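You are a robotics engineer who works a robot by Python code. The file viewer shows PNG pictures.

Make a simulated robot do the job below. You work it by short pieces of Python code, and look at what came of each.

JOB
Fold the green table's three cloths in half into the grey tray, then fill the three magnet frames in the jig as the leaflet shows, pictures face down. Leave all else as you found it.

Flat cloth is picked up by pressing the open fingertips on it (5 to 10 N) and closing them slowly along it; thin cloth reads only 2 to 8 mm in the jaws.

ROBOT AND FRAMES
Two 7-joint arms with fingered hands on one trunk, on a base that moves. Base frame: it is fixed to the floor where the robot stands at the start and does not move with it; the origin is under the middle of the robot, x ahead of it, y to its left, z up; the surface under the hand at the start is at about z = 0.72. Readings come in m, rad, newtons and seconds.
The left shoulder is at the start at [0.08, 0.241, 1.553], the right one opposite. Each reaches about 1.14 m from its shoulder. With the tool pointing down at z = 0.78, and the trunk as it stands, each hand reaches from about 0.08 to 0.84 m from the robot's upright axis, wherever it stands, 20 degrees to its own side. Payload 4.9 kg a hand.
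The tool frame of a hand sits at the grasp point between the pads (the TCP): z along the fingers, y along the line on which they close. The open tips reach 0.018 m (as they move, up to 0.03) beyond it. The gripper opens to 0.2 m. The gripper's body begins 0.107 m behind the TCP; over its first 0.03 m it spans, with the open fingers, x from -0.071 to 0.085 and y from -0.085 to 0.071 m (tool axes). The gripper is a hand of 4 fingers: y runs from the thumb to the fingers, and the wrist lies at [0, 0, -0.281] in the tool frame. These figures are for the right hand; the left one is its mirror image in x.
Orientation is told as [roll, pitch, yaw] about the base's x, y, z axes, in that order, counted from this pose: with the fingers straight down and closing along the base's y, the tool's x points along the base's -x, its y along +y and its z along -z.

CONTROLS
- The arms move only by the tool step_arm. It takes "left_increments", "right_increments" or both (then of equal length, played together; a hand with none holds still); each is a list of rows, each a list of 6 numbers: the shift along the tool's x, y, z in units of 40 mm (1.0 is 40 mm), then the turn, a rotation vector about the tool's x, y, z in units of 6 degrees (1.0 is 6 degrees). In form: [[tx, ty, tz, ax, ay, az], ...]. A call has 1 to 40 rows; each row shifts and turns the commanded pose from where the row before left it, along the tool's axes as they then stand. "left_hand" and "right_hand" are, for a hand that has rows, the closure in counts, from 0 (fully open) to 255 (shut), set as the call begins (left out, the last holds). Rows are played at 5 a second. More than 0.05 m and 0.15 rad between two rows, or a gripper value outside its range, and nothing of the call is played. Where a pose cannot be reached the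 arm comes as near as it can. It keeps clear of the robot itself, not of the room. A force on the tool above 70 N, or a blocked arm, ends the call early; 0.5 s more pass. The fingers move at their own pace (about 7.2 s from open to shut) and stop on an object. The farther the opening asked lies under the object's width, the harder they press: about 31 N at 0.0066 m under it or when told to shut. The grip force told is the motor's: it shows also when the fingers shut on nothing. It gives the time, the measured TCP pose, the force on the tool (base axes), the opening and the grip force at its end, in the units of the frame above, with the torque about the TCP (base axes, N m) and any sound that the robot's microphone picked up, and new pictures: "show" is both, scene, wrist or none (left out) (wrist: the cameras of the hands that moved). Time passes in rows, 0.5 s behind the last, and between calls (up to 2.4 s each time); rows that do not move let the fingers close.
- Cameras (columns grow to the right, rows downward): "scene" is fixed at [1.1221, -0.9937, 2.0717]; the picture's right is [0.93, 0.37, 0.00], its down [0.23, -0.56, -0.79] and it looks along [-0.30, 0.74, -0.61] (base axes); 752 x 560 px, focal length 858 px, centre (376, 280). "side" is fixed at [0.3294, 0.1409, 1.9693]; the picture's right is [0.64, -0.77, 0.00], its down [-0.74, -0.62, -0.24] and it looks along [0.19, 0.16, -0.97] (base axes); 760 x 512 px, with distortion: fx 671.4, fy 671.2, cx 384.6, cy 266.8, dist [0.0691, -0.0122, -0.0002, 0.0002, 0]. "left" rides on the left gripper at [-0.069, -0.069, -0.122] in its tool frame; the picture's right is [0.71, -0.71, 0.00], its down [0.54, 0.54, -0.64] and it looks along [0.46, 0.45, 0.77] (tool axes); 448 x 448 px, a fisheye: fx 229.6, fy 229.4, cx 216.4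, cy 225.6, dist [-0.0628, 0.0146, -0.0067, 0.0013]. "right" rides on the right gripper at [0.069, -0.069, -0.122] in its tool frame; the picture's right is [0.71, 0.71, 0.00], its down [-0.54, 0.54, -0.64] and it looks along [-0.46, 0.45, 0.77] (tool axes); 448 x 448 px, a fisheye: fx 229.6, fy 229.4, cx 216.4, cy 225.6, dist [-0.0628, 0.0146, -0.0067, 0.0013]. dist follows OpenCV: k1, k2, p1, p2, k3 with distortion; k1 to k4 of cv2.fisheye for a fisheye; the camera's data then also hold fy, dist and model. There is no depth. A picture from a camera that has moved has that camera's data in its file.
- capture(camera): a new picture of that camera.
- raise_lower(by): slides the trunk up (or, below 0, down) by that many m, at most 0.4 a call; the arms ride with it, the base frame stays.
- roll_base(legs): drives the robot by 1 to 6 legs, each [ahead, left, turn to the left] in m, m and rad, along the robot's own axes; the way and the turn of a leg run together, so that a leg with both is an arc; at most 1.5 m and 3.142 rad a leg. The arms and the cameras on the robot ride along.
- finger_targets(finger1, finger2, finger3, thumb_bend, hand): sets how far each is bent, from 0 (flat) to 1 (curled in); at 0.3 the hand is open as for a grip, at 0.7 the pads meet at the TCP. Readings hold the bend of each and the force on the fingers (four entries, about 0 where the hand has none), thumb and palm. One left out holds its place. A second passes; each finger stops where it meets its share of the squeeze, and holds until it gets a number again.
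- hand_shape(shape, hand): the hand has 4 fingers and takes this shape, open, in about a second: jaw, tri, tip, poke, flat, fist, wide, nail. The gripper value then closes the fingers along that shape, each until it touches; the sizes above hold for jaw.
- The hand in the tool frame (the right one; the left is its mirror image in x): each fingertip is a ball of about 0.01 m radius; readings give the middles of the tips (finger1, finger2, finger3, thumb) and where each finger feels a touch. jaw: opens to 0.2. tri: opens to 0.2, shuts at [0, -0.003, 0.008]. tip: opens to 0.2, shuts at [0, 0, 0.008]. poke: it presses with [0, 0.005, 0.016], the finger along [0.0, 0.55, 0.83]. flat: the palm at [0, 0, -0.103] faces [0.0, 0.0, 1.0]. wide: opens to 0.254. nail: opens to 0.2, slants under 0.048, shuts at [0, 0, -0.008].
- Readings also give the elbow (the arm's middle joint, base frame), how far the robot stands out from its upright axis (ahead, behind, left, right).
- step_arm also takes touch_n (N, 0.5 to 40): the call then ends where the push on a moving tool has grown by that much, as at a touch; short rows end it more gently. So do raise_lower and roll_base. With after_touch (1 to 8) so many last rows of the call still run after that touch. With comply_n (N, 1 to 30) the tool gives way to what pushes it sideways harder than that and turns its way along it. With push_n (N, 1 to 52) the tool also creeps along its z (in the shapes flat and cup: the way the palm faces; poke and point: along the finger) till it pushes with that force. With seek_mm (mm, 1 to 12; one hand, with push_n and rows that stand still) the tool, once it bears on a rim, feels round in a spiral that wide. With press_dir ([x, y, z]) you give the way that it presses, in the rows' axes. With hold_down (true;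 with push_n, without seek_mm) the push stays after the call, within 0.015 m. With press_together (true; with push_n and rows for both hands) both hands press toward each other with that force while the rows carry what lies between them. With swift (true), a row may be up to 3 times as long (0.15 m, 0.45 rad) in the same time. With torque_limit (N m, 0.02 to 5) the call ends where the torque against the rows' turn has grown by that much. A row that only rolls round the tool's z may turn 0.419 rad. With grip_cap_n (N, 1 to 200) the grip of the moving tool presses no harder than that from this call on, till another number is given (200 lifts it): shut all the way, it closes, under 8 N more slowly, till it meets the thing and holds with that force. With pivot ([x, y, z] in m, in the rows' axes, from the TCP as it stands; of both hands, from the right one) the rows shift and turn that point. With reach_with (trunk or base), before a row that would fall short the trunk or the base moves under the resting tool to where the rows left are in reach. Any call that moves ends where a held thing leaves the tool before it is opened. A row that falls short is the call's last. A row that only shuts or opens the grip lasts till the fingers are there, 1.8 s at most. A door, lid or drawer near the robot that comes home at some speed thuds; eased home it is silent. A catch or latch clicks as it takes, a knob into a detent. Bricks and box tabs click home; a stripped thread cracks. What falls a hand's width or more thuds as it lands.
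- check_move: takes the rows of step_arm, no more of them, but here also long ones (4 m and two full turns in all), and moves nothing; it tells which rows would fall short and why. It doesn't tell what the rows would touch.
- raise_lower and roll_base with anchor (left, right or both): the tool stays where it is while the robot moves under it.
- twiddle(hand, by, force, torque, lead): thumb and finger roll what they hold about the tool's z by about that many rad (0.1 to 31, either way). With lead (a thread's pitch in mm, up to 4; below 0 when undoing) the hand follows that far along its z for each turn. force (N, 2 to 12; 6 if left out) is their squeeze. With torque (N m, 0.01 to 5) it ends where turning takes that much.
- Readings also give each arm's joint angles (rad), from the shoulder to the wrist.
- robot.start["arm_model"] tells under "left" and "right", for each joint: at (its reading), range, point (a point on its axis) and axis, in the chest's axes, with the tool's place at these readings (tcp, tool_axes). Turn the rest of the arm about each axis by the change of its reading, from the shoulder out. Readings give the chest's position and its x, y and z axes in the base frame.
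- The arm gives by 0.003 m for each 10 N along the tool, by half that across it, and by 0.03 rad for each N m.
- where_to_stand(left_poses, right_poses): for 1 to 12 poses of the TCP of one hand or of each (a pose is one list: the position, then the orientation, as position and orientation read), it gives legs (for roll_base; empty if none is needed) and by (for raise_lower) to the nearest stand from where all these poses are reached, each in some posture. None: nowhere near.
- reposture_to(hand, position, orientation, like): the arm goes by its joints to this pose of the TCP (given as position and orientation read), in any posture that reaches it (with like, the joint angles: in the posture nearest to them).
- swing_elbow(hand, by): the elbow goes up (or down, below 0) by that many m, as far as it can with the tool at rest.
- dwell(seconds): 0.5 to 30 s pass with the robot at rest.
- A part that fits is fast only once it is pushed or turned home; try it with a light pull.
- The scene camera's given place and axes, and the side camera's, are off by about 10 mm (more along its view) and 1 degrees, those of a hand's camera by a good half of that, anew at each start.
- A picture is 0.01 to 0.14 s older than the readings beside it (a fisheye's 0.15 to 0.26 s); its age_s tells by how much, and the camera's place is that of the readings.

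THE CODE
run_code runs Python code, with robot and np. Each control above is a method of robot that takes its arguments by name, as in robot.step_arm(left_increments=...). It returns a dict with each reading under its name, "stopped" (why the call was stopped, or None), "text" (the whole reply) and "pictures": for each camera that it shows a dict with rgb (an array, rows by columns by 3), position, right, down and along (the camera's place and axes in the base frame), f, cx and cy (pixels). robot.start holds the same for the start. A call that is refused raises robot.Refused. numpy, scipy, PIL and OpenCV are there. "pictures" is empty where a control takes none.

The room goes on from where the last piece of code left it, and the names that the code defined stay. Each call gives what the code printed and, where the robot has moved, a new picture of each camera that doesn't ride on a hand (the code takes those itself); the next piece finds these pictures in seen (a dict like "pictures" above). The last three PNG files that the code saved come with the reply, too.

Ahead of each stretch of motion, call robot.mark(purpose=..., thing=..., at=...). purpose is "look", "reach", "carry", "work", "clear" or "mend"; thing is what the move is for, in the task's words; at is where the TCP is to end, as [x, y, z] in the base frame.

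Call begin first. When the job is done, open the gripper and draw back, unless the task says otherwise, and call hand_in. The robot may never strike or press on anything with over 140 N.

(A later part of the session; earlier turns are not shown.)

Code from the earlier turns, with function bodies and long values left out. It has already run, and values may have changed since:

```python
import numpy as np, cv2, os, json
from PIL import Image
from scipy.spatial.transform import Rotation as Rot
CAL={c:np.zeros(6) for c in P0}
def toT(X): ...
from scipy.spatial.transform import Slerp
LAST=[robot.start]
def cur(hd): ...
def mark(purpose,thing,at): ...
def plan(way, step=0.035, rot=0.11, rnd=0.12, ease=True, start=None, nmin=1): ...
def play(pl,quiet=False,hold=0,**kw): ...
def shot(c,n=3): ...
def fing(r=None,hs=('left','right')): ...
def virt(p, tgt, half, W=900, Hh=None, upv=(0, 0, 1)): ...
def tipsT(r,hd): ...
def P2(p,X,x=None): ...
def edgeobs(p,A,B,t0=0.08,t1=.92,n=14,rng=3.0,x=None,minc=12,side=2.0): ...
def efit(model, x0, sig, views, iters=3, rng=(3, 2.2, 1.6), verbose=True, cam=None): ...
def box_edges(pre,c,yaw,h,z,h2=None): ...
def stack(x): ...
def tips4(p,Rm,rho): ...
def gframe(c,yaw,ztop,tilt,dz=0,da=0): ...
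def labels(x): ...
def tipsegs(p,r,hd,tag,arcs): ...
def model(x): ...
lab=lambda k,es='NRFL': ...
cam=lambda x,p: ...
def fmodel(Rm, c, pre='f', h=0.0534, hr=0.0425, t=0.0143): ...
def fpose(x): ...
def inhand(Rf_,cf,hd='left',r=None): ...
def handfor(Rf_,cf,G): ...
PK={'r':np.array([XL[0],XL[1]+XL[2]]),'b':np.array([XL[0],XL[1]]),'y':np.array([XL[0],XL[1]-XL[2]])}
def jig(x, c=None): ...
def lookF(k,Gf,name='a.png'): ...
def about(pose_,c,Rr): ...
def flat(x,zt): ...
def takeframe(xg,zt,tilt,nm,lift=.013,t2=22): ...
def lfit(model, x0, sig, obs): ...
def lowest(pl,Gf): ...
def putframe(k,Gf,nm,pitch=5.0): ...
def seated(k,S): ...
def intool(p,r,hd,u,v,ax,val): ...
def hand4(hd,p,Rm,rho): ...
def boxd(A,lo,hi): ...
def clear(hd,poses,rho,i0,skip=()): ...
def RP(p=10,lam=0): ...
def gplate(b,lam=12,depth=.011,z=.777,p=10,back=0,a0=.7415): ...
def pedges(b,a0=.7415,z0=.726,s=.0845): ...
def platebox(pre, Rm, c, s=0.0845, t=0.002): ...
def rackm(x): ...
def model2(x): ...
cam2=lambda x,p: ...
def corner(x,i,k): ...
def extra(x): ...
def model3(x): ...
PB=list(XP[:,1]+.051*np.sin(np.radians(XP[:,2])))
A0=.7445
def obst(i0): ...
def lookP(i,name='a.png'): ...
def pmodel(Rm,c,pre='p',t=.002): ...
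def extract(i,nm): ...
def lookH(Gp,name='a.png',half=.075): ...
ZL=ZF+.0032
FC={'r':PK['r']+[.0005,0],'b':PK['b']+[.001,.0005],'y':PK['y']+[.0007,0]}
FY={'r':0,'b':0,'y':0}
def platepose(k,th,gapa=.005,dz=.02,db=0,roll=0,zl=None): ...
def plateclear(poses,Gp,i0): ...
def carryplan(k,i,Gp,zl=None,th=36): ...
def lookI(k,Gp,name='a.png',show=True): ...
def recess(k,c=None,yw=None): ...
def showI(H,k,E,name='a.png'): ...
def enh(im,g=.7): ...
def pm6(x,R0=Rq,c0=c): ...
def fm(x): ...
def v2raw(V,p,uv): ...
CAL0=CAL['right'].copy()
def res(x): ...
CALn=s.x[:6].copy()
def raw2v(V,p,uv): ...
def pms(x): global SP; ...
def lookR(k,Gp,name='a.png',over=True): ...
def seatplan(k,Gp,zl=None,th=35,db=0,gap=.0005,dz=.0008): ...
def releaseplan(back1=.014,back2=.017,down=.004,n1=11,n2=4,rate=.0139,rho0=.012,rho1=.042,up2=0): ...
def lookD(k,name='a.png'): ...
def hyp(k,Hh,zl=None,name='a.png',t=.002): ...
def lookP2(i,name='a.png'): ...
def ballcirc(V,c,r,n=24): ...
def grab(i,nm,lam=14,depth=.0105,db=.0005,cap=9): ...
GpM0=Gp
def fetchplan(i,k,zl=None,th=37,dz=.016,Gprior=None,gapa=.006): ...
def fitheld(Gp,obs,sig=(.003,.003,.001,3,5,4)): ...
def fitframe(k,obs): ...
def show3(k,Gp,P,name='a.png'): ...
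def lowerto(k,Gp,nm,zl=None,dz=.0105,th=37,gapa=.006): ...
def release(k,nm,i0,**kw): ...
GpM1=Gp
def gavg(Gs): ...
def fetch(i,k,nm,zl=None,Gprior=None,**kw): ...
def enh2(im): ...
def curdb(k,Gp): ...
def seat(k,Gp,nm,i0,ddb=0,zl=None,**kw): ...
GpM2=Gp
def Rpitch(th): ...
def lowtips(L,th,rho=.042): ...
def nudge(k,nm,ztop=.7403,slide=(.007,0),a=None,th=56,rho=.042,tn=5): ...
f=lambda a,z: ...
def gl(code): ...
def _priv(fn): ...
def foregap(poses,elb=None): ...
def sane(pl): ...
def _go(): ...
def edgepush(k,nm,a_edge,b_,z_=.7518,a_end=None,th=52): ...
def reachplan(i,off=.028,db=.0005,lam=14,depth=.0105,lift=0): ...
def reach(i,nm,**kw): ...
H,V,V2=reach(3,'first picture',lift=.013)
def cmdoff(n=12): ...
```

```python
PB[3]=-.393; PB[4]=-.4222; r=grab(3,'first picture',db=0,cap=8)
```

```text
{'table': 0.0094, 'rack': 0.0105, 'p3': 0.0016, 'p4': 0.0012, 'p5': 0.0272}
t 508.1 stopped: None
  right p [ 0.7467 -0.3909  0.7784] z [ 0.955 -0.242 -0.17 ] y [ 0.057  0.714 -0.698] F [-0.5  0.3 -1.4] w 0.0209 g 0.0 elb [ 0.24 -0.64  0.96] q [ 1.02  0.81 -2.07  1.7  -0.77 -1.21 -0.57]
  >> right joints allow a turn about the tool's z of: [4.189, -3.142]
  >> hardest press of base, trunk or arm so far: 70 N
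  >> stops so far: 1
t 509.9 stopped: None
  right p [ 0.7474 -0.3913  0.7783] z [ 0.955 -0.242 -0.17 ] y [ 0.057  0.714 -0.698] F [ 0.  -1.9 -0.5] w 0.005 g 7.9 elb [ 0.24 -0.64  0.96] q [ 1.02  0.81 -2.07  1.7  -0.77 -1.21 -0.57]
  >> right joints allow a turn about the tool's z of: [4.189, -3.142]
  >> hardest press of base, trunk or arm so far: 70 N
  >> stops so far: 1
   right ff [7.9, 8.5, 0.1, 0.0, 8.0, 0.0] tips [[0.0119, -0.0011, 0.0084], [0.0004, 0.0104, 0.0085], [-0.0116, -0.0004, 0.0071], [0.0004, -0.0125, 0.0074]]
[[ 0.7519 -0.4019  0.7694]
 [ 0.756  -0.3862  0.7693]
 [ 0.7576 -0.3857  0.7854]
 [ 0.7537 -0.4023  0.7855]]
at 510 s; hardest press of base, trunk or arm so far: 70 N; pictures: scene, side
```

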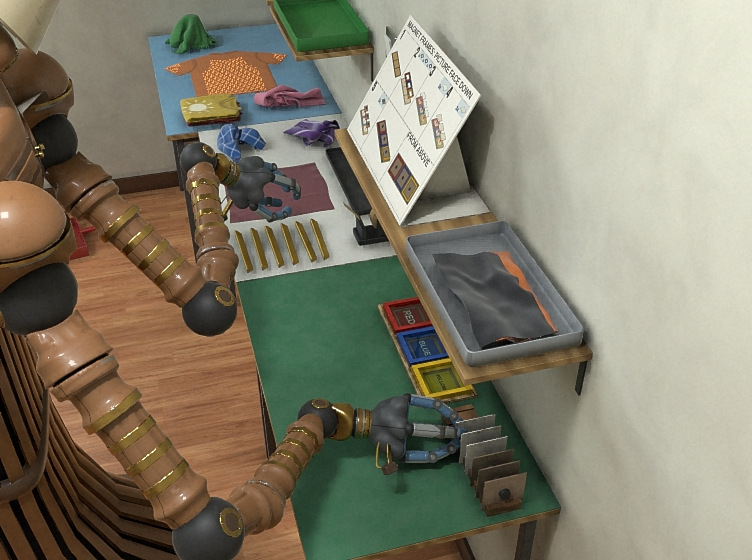

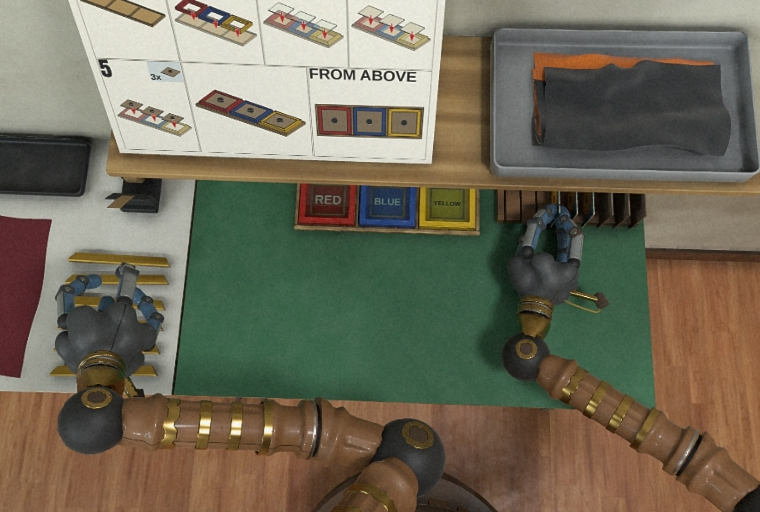

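```python
print(LAST[0]['right_touch'],LAST[0]['right_bend']); H,V,V2=lookP2(3)
```

```text
[[0.0065, 0.0012, 0.0068], [0.001, 0.0055, 0.0086], None, [-0.0013, -0.0058, 0.0076]] [0.69, 0.7, 0.69, 0.69]
at 510 s; hardest press of base, trunk or arm so far: 70 N; pictures: a.png
```

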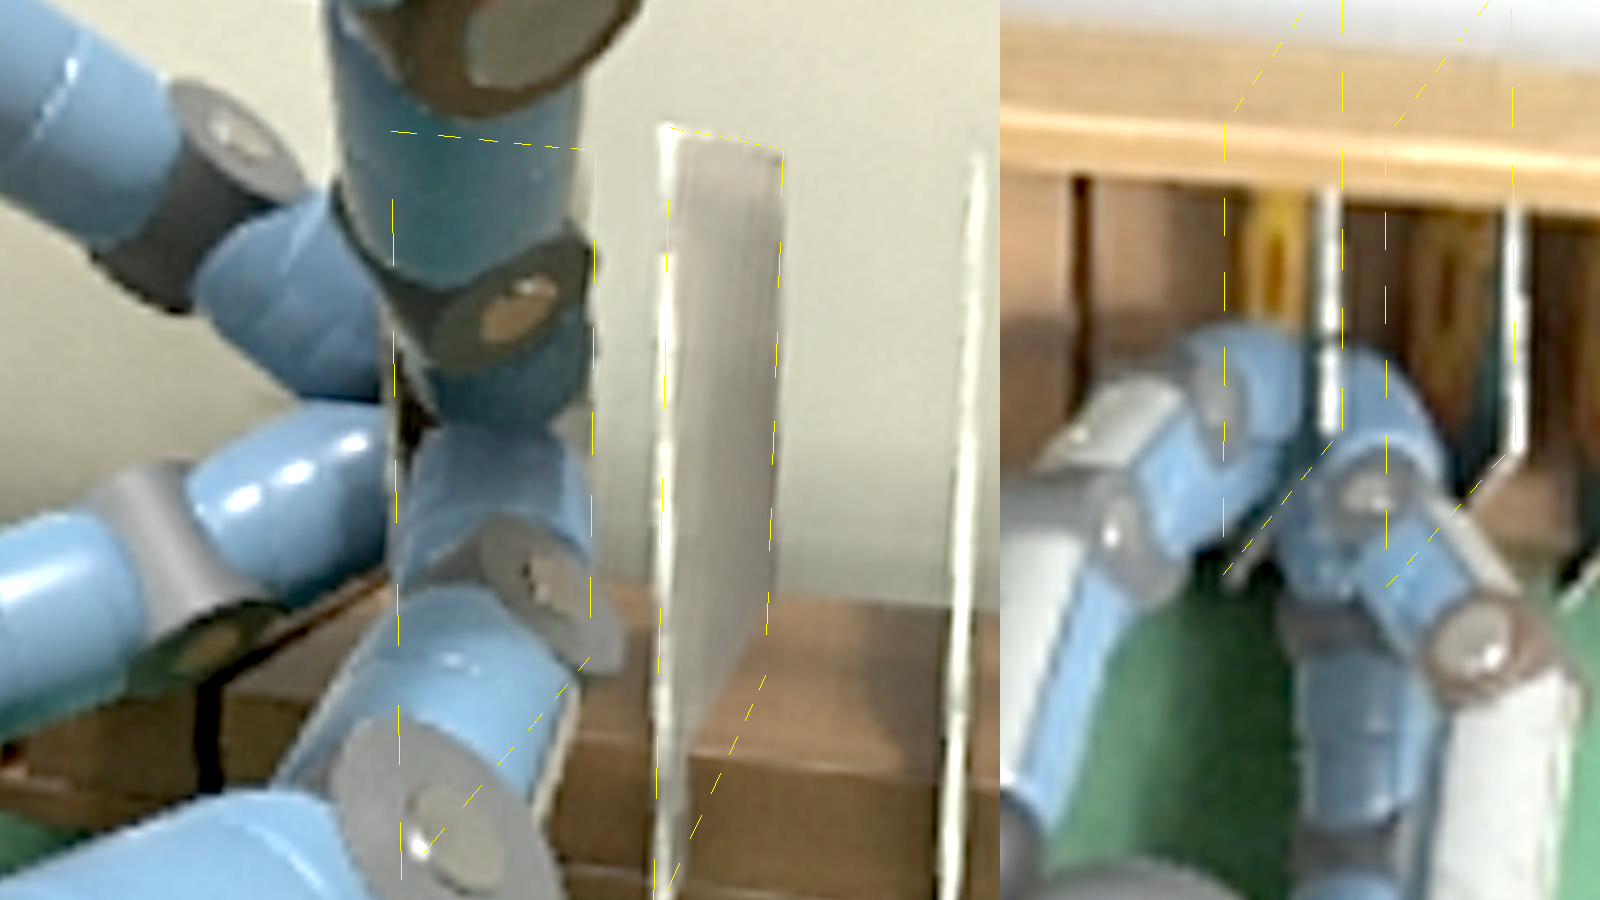

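```python
ZP=ZL+.0026
def fetch(i,k,nm,zl=None,Gprior=None,pk={},**kw):
    pl,Gn,G=fetchplan(i,k,zl=zl,Gprior=Gprior,**kw); P_=pl['right'][1]
    cl=clear('right',P_,.012,i+1); c2=plateclear(P_[10:-6],Gn,i+1); print(len(P_),cl,c2,plateclear(P_[-6:],G,i+1),foregap(P_).min(),sane(pl))
    assert min(cl.values())>.003 and min(list(c2.values())+[1])>.008 and foregap(P_).min()>.03
    mark('carry',nm,P_[-1][0]); r=play(pl,**pk); fing(hs=['right']); CAL['right']=CALn; return G
FC['r']=FC['r']+[.0006,0]
Gp=fetch(3,'r','first picture to the red frame, face down',Gprior=gavg([GpM0,GpM1,GpM2]),dz=.0155,pk=dict(right_hand=255,grip_cap_n=9))
P=shot('right',12); vs=show3('r',Gp,P)
V=virt(P,np.r_[FC['r']+[.022,0],.742],.062,1800,900,upv=(1,0,0)); Image.fromarray(enh(V['rgb'])).save('b.png')
```

```text
34 {'table': 0.0113, 'frames': 0.0265, 'rack': 0.0147, 'p4': 0.0053, 'p5': 0.029} {'frames': 0.0248, 'rack': 0.0183} {'table': 0.0241, 'jig': 0.0141, 'frames': 0.0039} 0.157 0.0024
t 517.9 stopped: None
  right p [0.7565 0.0456 0.7984] z [ 0.81  -0.149 -0.567] y [-0.511 -0.654 -0.558] F [0.6 1.3 0.6] w 0.0045 g 6.3 elb [ 0.45 -0.29  1.11] q [-0.15  1.2  -1.83  1.24  0.31 -1.45 -2.05]
  >> right joints allow a turn about the tool's z of: [4.014, -1.396]
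  >> hardest press of base, trunk or arm so far: 70 N
  >> stops so far: 1
   right ff [6.0, 8.7, 0.1, 0.0, 6.9, 0.0] tips [[0.0119, -0.0011, 0.0084], [0.0001, 0.0109, 0.0087], [-0.0116, 0.001, 0.0084], [-0.0004, -0.0115, 0.0076]]
at 518 s; hardest press of base, trunk or arm so far: 70 N; pictures: scene, side, a.png, b.png
```

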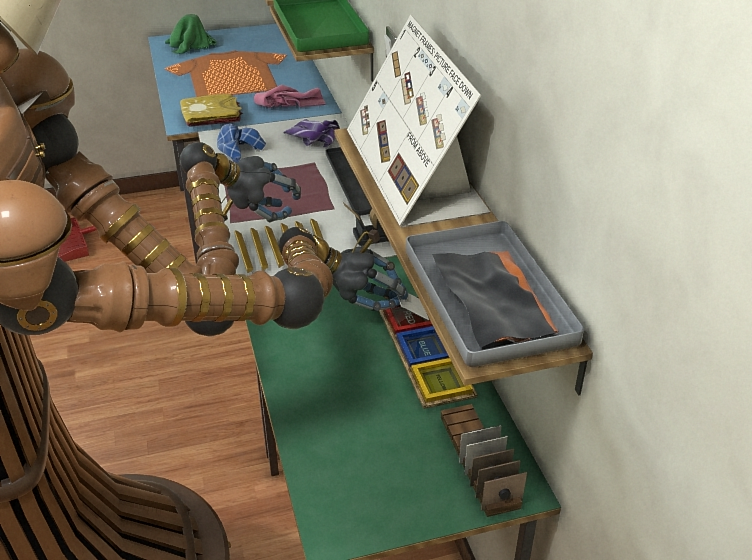

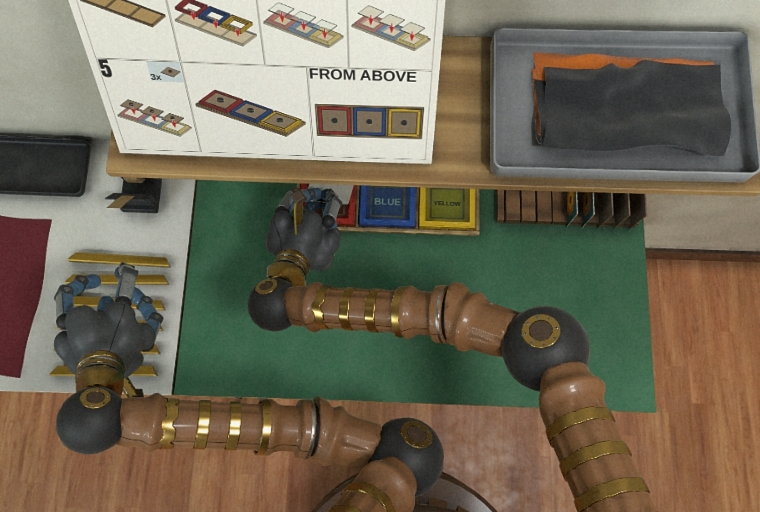

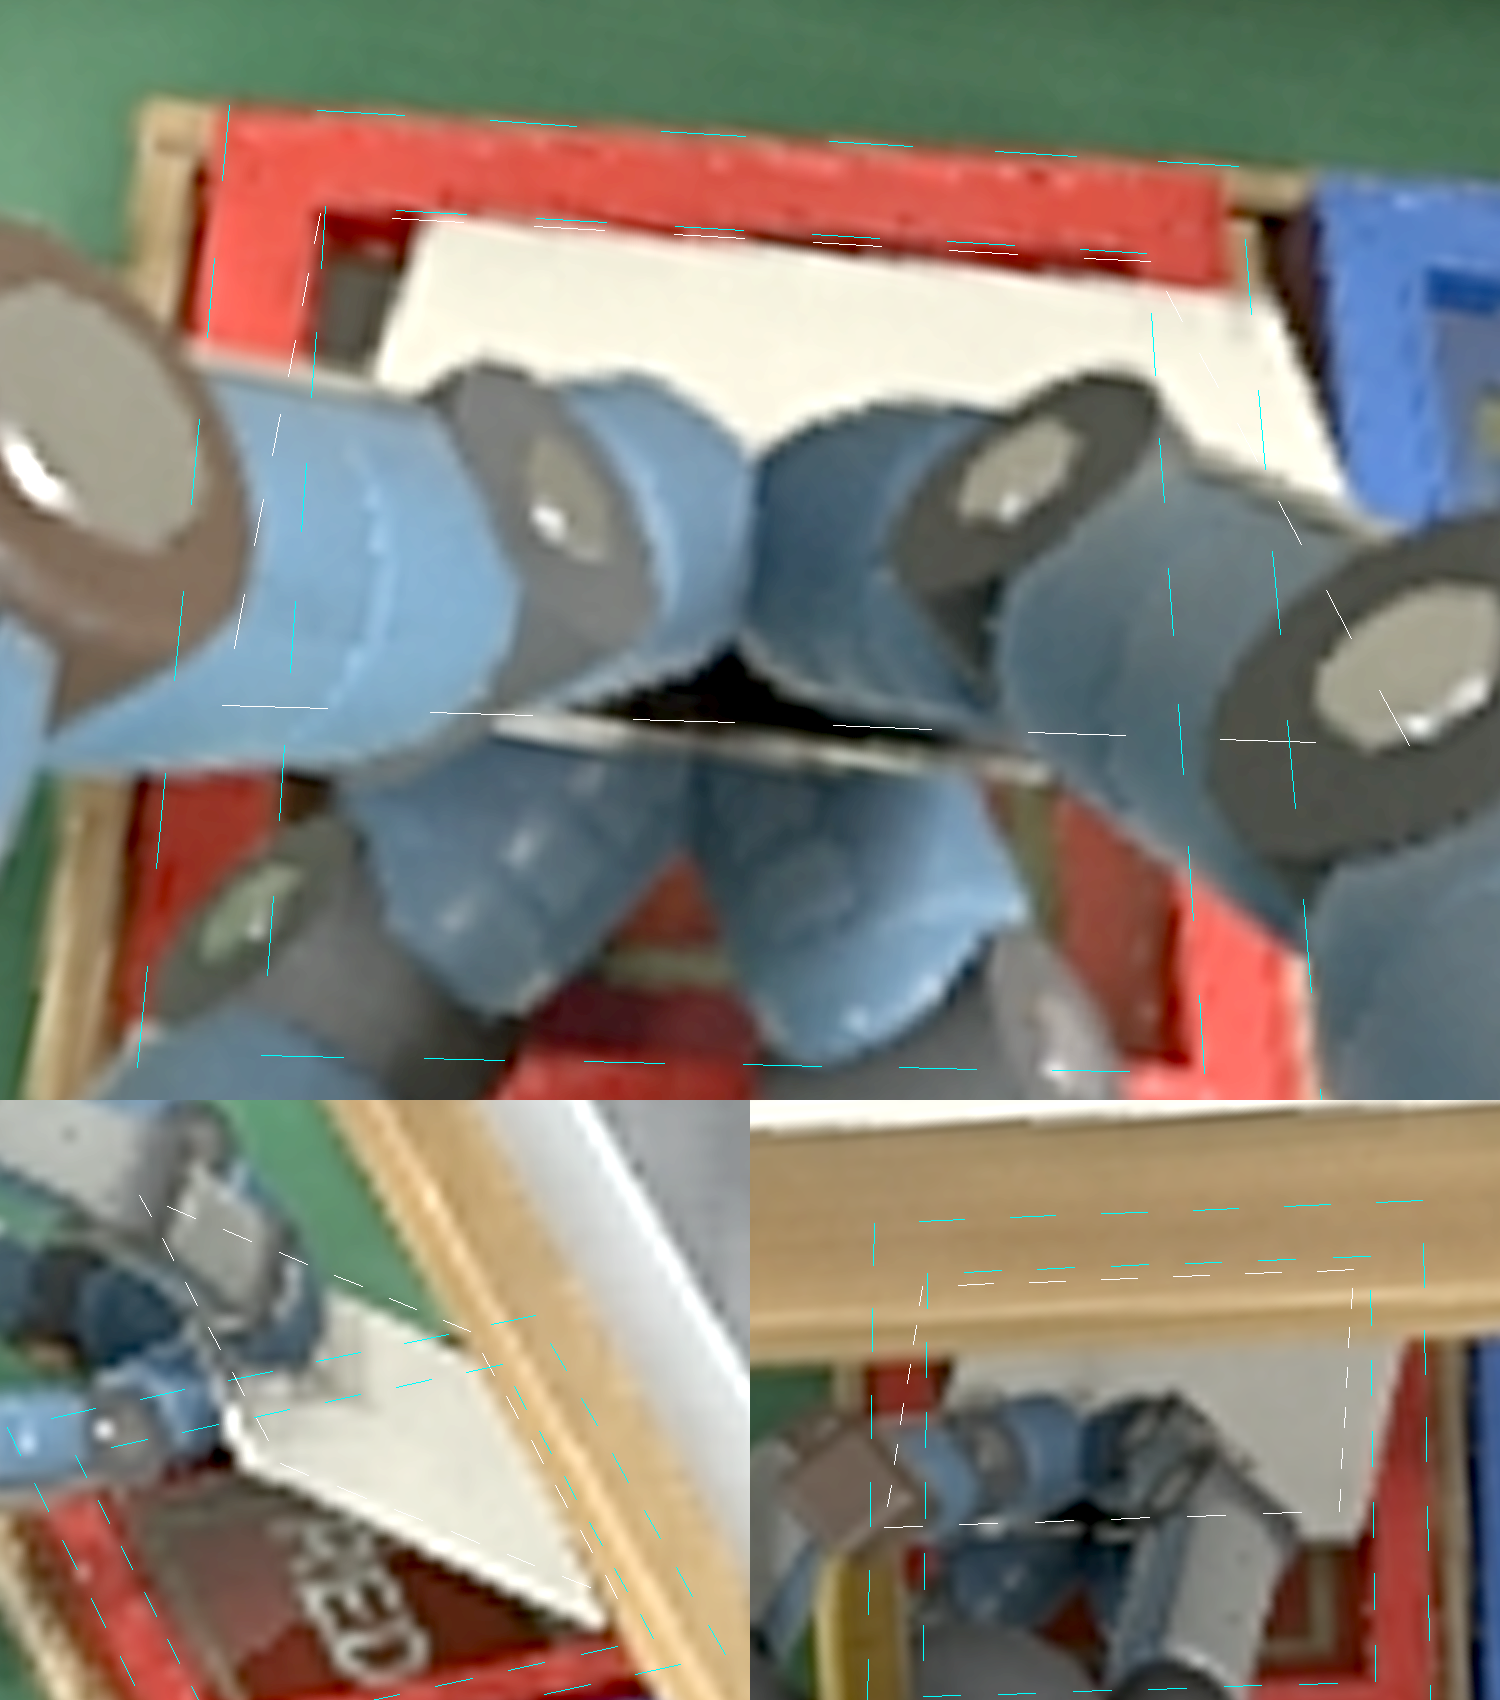

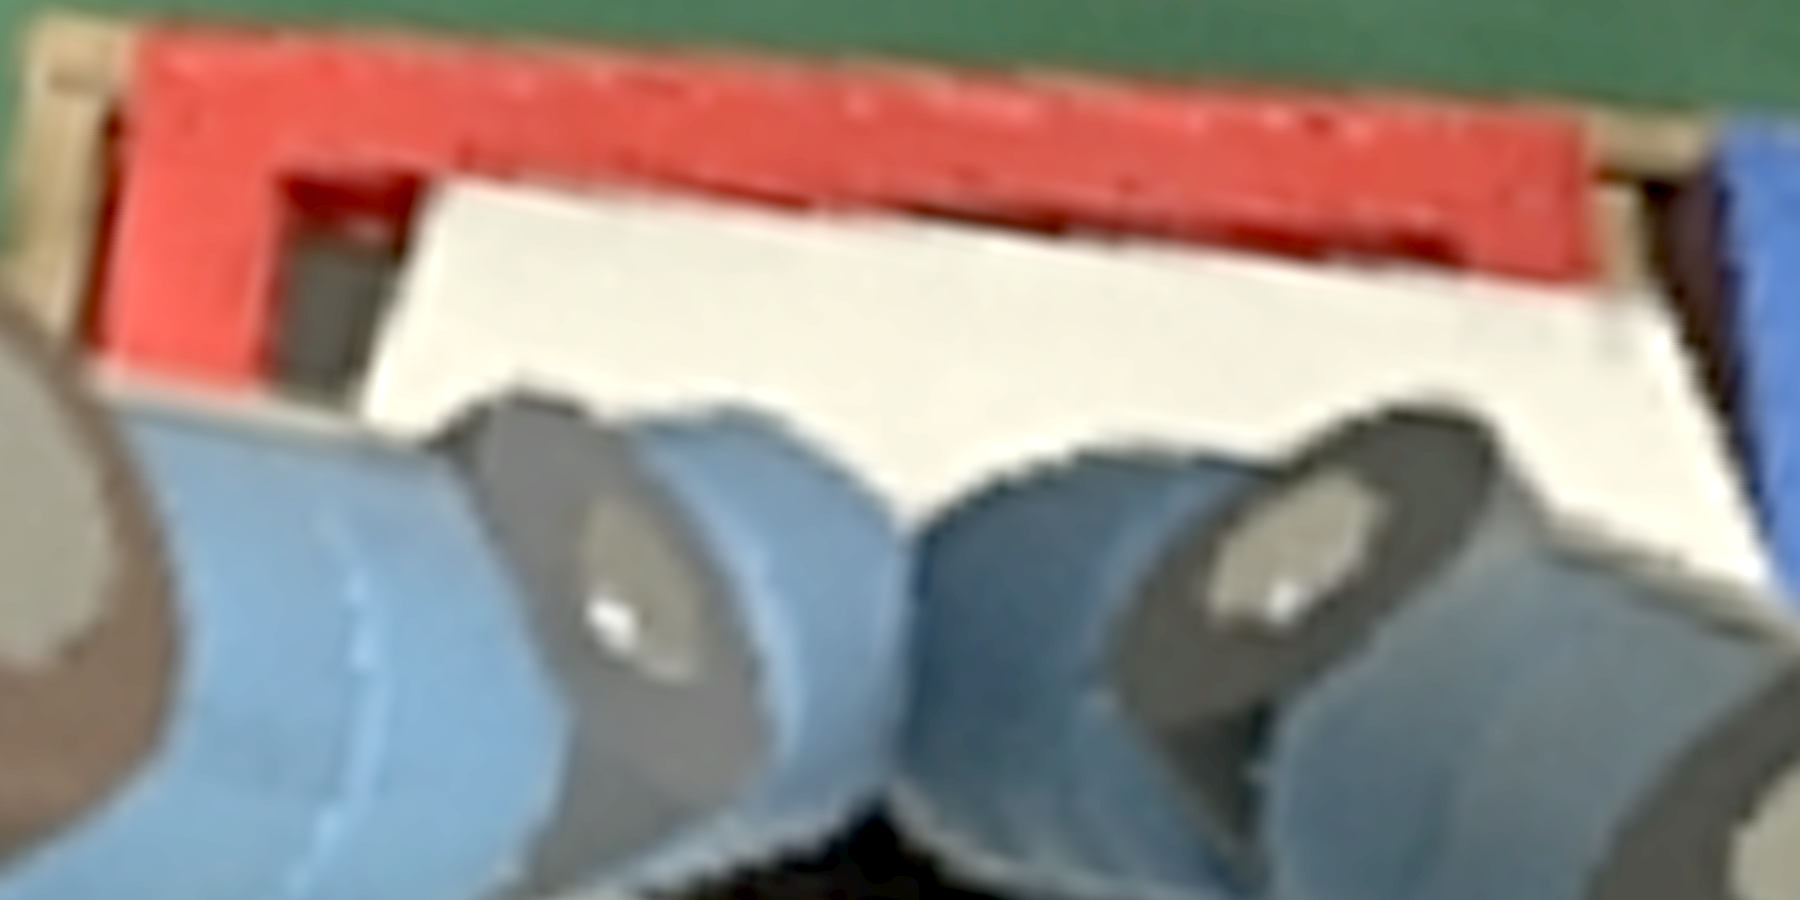

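```python
oP=[(V,'ptF',460,185),(V,'ptF',1000,234),(V,'ptF',1640,298),(V,'ptL',435,195),(V,'ptL',371,400),(V,'ptR',1665,310),(V,'ptR',1762,560),(vs[0],'pmN',520,722),(vs[0],'pmN',1020,770),
 (vs[1],'pbR',260,376),(vs[1],'pbR',595,527),(vs[1],'ptL',340,191),(vs[1],'ptL',455,246),(vs[2],'ptR',650,250),(vs[2],'ptR',612,430),(vs[2],'pmN',560,438),(vs[2],'ptL',207,265)]
G1=fitheld(Gp,oP,sig=(.004,.006,.0012,4,6,8))
G2=fitheld(Gp,oP[:9],sig=(.004,.006,.0012,4,6,8))
fb=fitframe('r',[(V,'ftF',200,33),(V,'ftF',1500,113),(V,'ftL',133,60),(V,'ftL',103,340),(V,'ftR',1585,140),(V,'ftR',1598,270),(V,'fsL',278,200),(V,'fsL',268,370),(V,'fsR',1463,255),(V,'fsF',330,175),(V,'fsF',1400,235),(vs[0],'fsR',1187,1040),(vs[0],'fsN',1160,1062)])
FC['r'],FY['r']=fb; _=show3('r',G1,P)
```

```text
res [-5.  0.  0.  5.  1.  8. -6. -3. -1.  0. -1.  2.  1.  6.  6.  4. -5.]
dx [-0.0028 -0.0043  0.0003  0.5622  0.1991 -4.9128] far [[0.8162, -0.0129, 0.7508], [0.8221, 0.0698, 0.7479]] rpy [-2.5 37.3 -5.6]
res [-2.  1. -1.  6. -4.  5. -3. -2.  0.]
dx [-0.0027 -0.0035  0.0004  0.0608  0.318  -5.5867] far [[0.816, -0.0129, 0.7514], [0.8223, 0.0698, 0.7473]] rpy [-3.6 37.4 -6.5]
res [ -1.  -8.  -0.  -1.  -9. -10.  -7. -11.   1.   1.  -3.  -4. -12.]
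frame r [0.7859 0.0391] 0.19
at 518 s; hardest press of base, trunk or arm so far: 70 N; pictures: a.png
```

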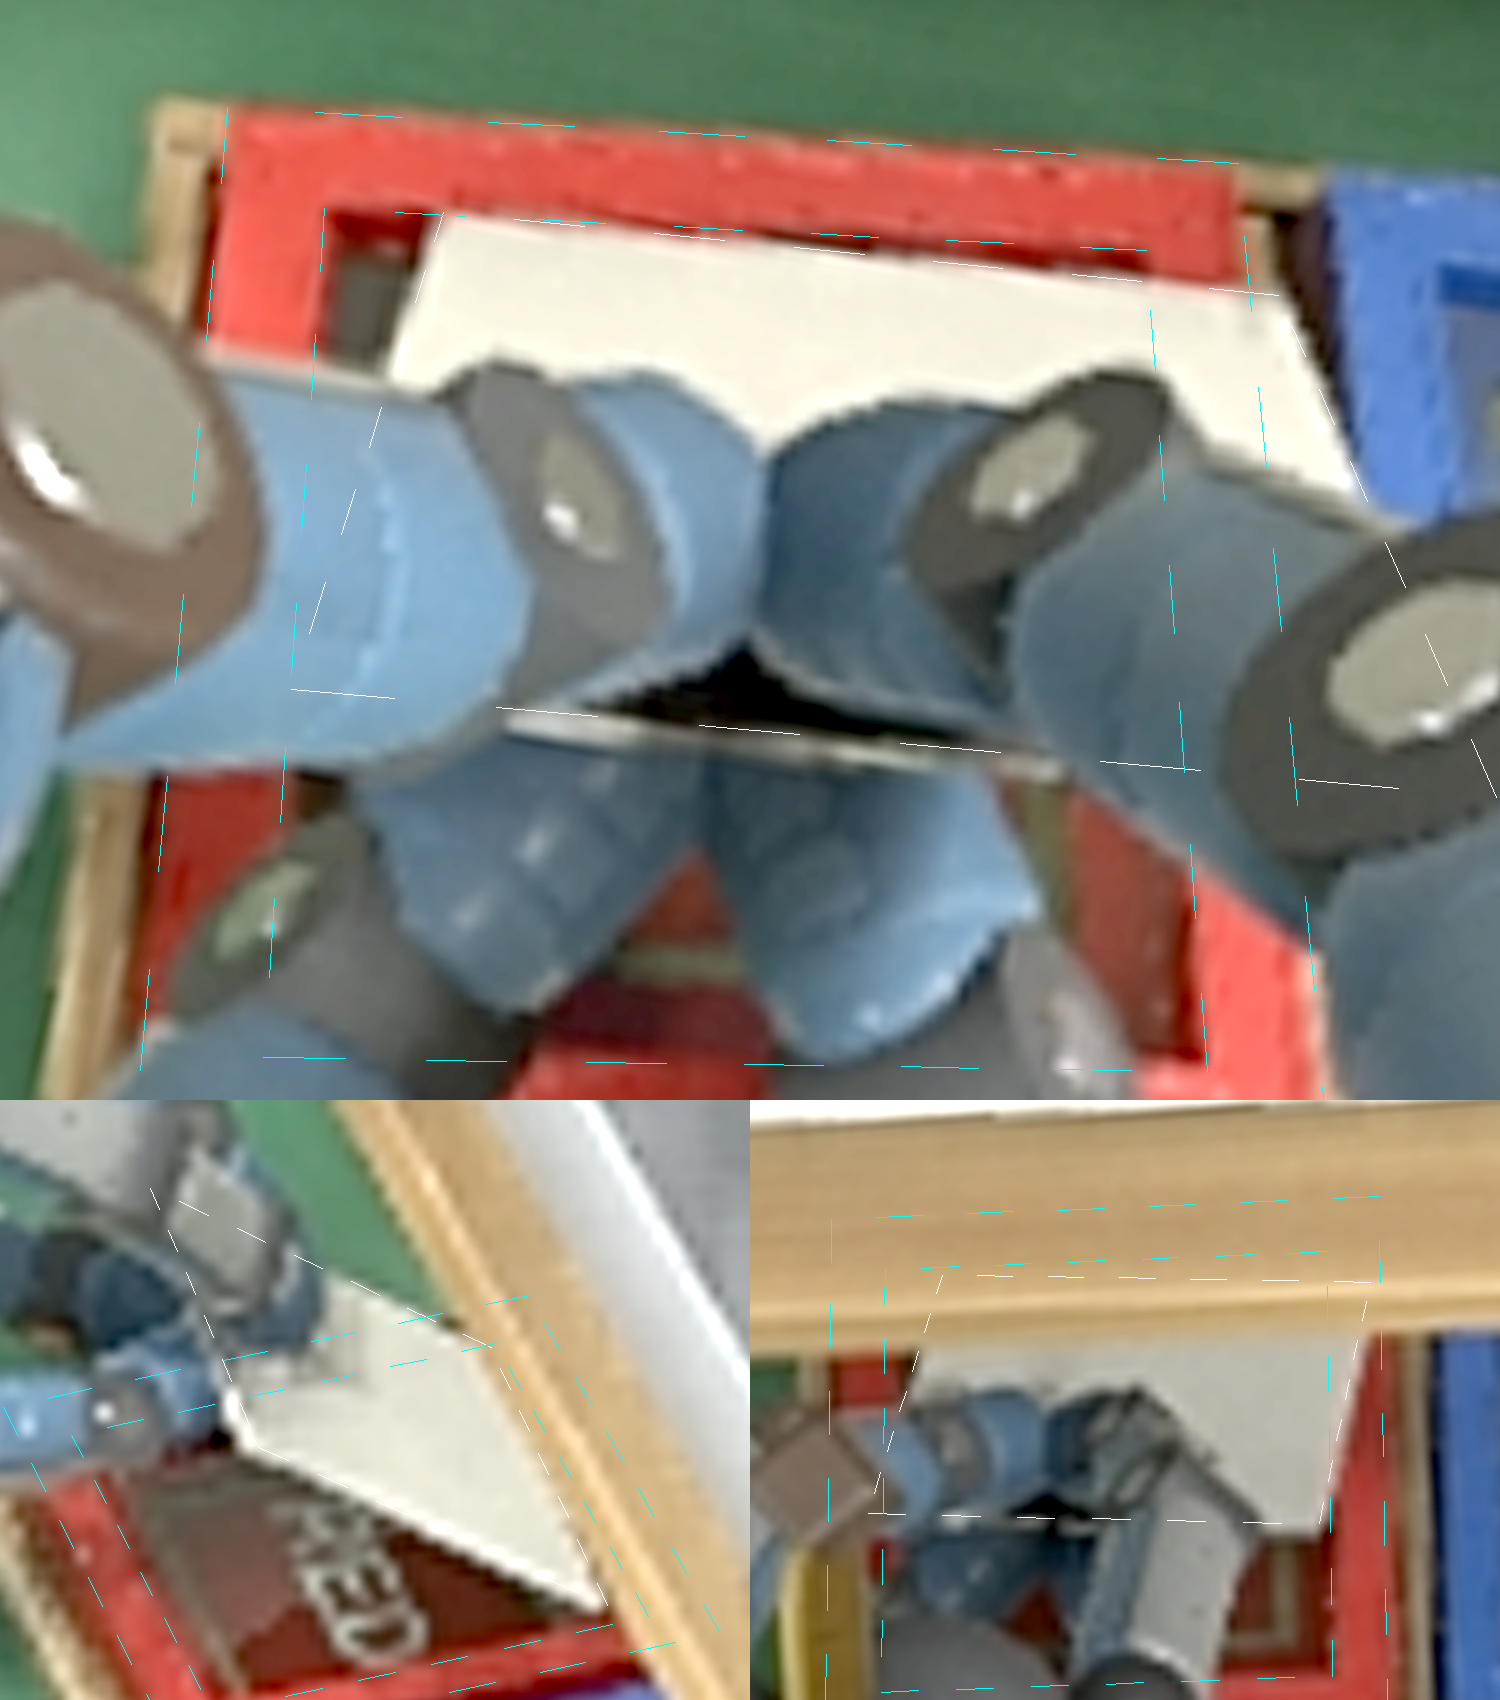

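```python
def lowerto(k,Gp,nm,zl=None,dz=.0105,th=37,gapa=.006):
    hp=handfor(*platepose(k,th,gapa=gapa,dz=dz,zl=zl),Gp); print(hp[0]-cur('right')[0], np.degrees(Rot.from_matrix(hp[1]@cur('right')[1].T).as_rotvec()))
    pl=plan({'right':[hp]},step=.003,rot=.025); print(sane(pl)); mark('carry',nm,hp[0]); return play(pl)
Gp=gavg([G1,G1,G2]); r=lowerto('r',Gp,'first picture into the red frame',dz=.011); fing(hs=['right'])
P,V=lookR('r',Gp)
```

```text
[ 0.0023  0.004  -0.0085] [ 2.2765 -0.4356  4.3405]
0.0012
t 519.2 stopped: None
  right p [0.7593 0.0494 0.7897] z [ 0.822 -0.069 -0.565] y [-0.457 -0.671 -0.583] F [-0.8  2.1 -0.3] w 0.0045 g 6.3 elb [ 0.45 -0.31  1.11] q [-0.11  1.19 -1.86  1.27  0.26 -1.37 -2.05]
  >> right joints allow a turn about the tool's z of: [4.887, -1.396]
  >> hardest press of base, trunk or arm so far: 70 N
  >> stops so far: 1
   right ff [5.9, 8.7, 0.0, 0.0, 7.0, 0.0] tips [[0.0119, -0.0011, 0.0084], [0.0001, 0.0109, 0.0087], [-0.0116, 0.001, 0.0084], [-0.0004, -0.0115, 0.0076]]
at 519 s; hardest press of base, trunk or arm so far: 70 N; pictures: scene, side, a.png
```

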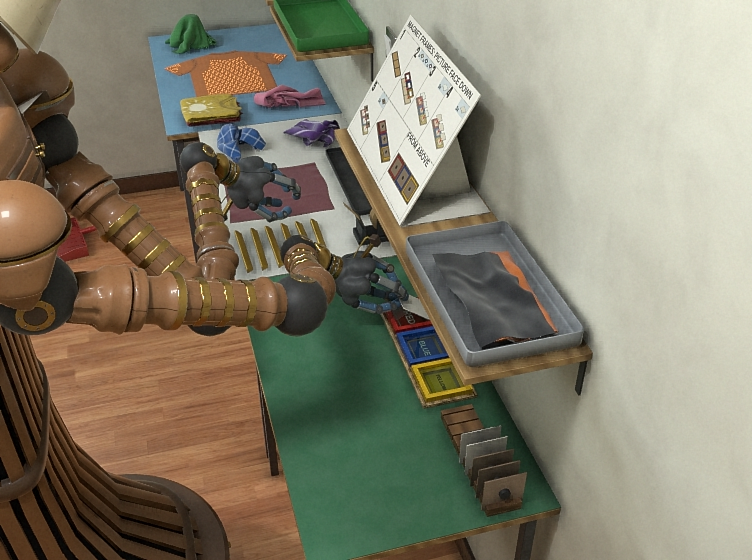

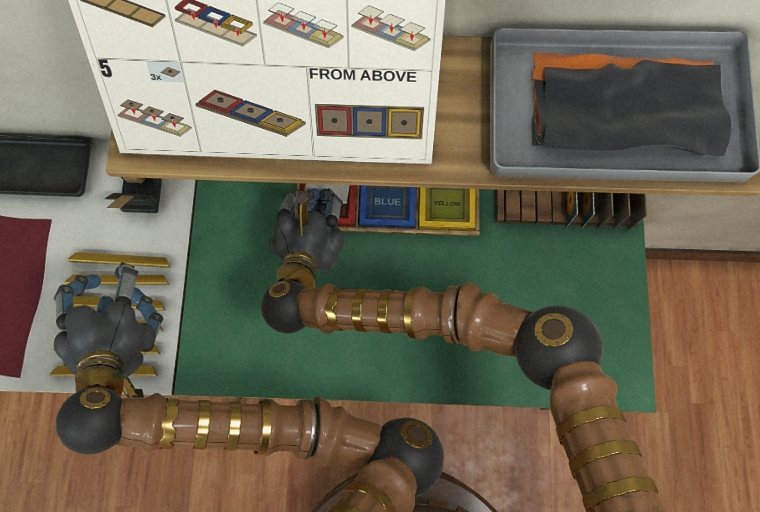

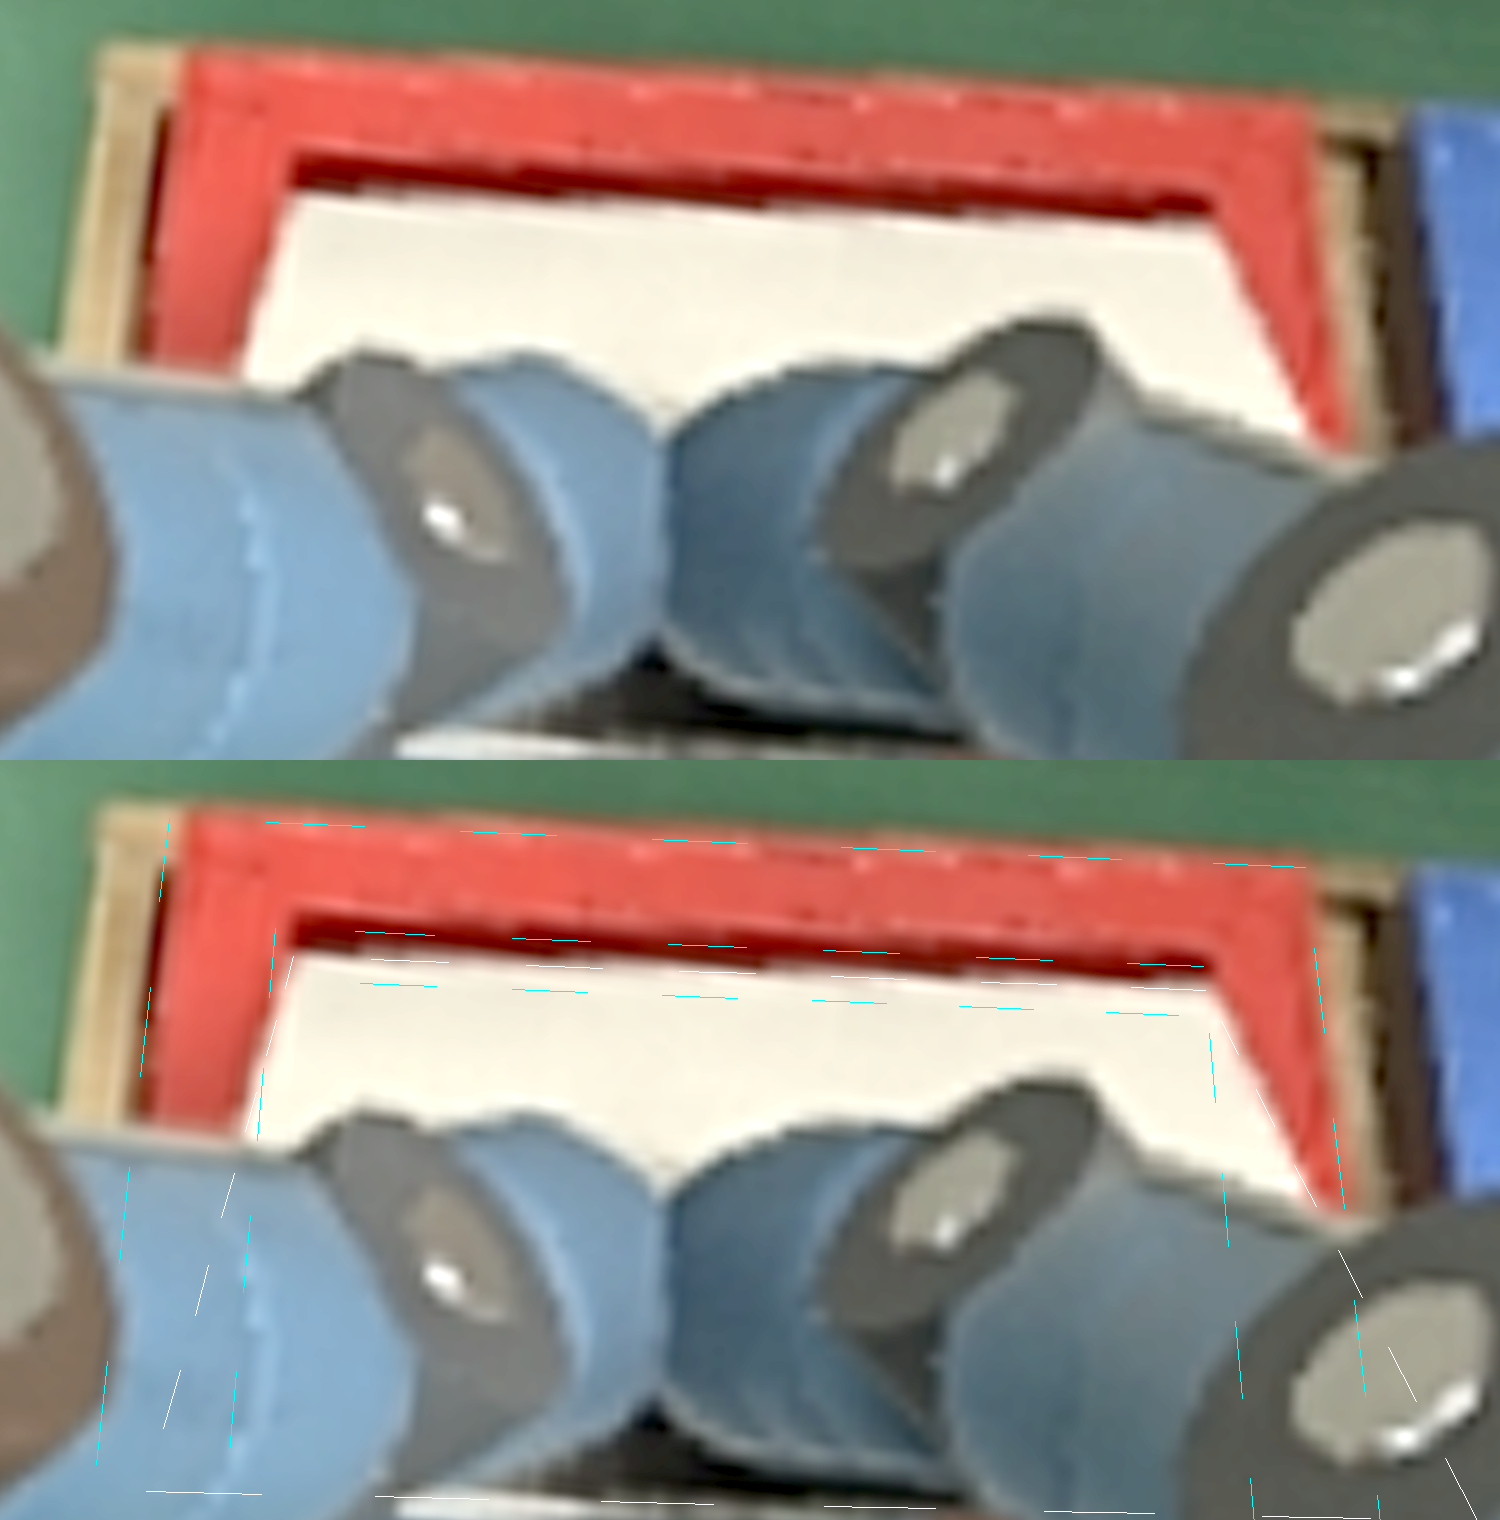

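```python
def seat(k,Gp,nm,i0,ddb=0,zl=None,**kw):
    db=curdb(k,Gp)+ddb; pl=seatplan(k,Gp,db=db,zl=zl,**kw); print('db',round(db,4),len(pl['right'][0]),clear('right',pl['right'][1],.012,i0),sane(pl))
    mark('carry',nm,pl['right'][1][-1][0]); r=play(pl,touch_n=8); fing(hs=['right']); return r
FC['r']=FC['r']+[.0008,-.001]
r=seat('r',Gp,'first picture into the red frame',4,zl=ZP,th=34)
P,V=lookR('r',Gp)
```

```text
db 0.0004 8 {'table': 0.0299, 'jig': 0.0199, 'frames': 0.0097} 0.0007
t 521.3 stopped: None
  right p [0.762  0.0492 0.7794] z [ 0.852 -0.066 -0.519] y [-0.425 -0.665 -0.614] F [-3.5  2.3  2.3] w 0.0052 g 9.0 elb [ 0.45 -0.3   1.1 ] q [-0.12  1.17 -1.88  1.24  0.19 -1.36 -2.  ]
  >> right joints allow a turn about the tool's z of: [5.411, -1.396]
  >> hardest press of base, trunk or arm so far: 70 N
  >> stops so far: 1
   right ff [7.0, 10.5, 0.0, 0.1, 7.8, 0.0] tips [[0.0122, 0.0006, 0.0081], [0.0001, 0.0109, 0.0087], [-0.0117, 0.0017, 0.0073], [0.0005, -0.0118, 0.0077]]
at 521 s; hardest press of base, trunk or arm so far: 70 N; pictures: scene, side, a.png
```

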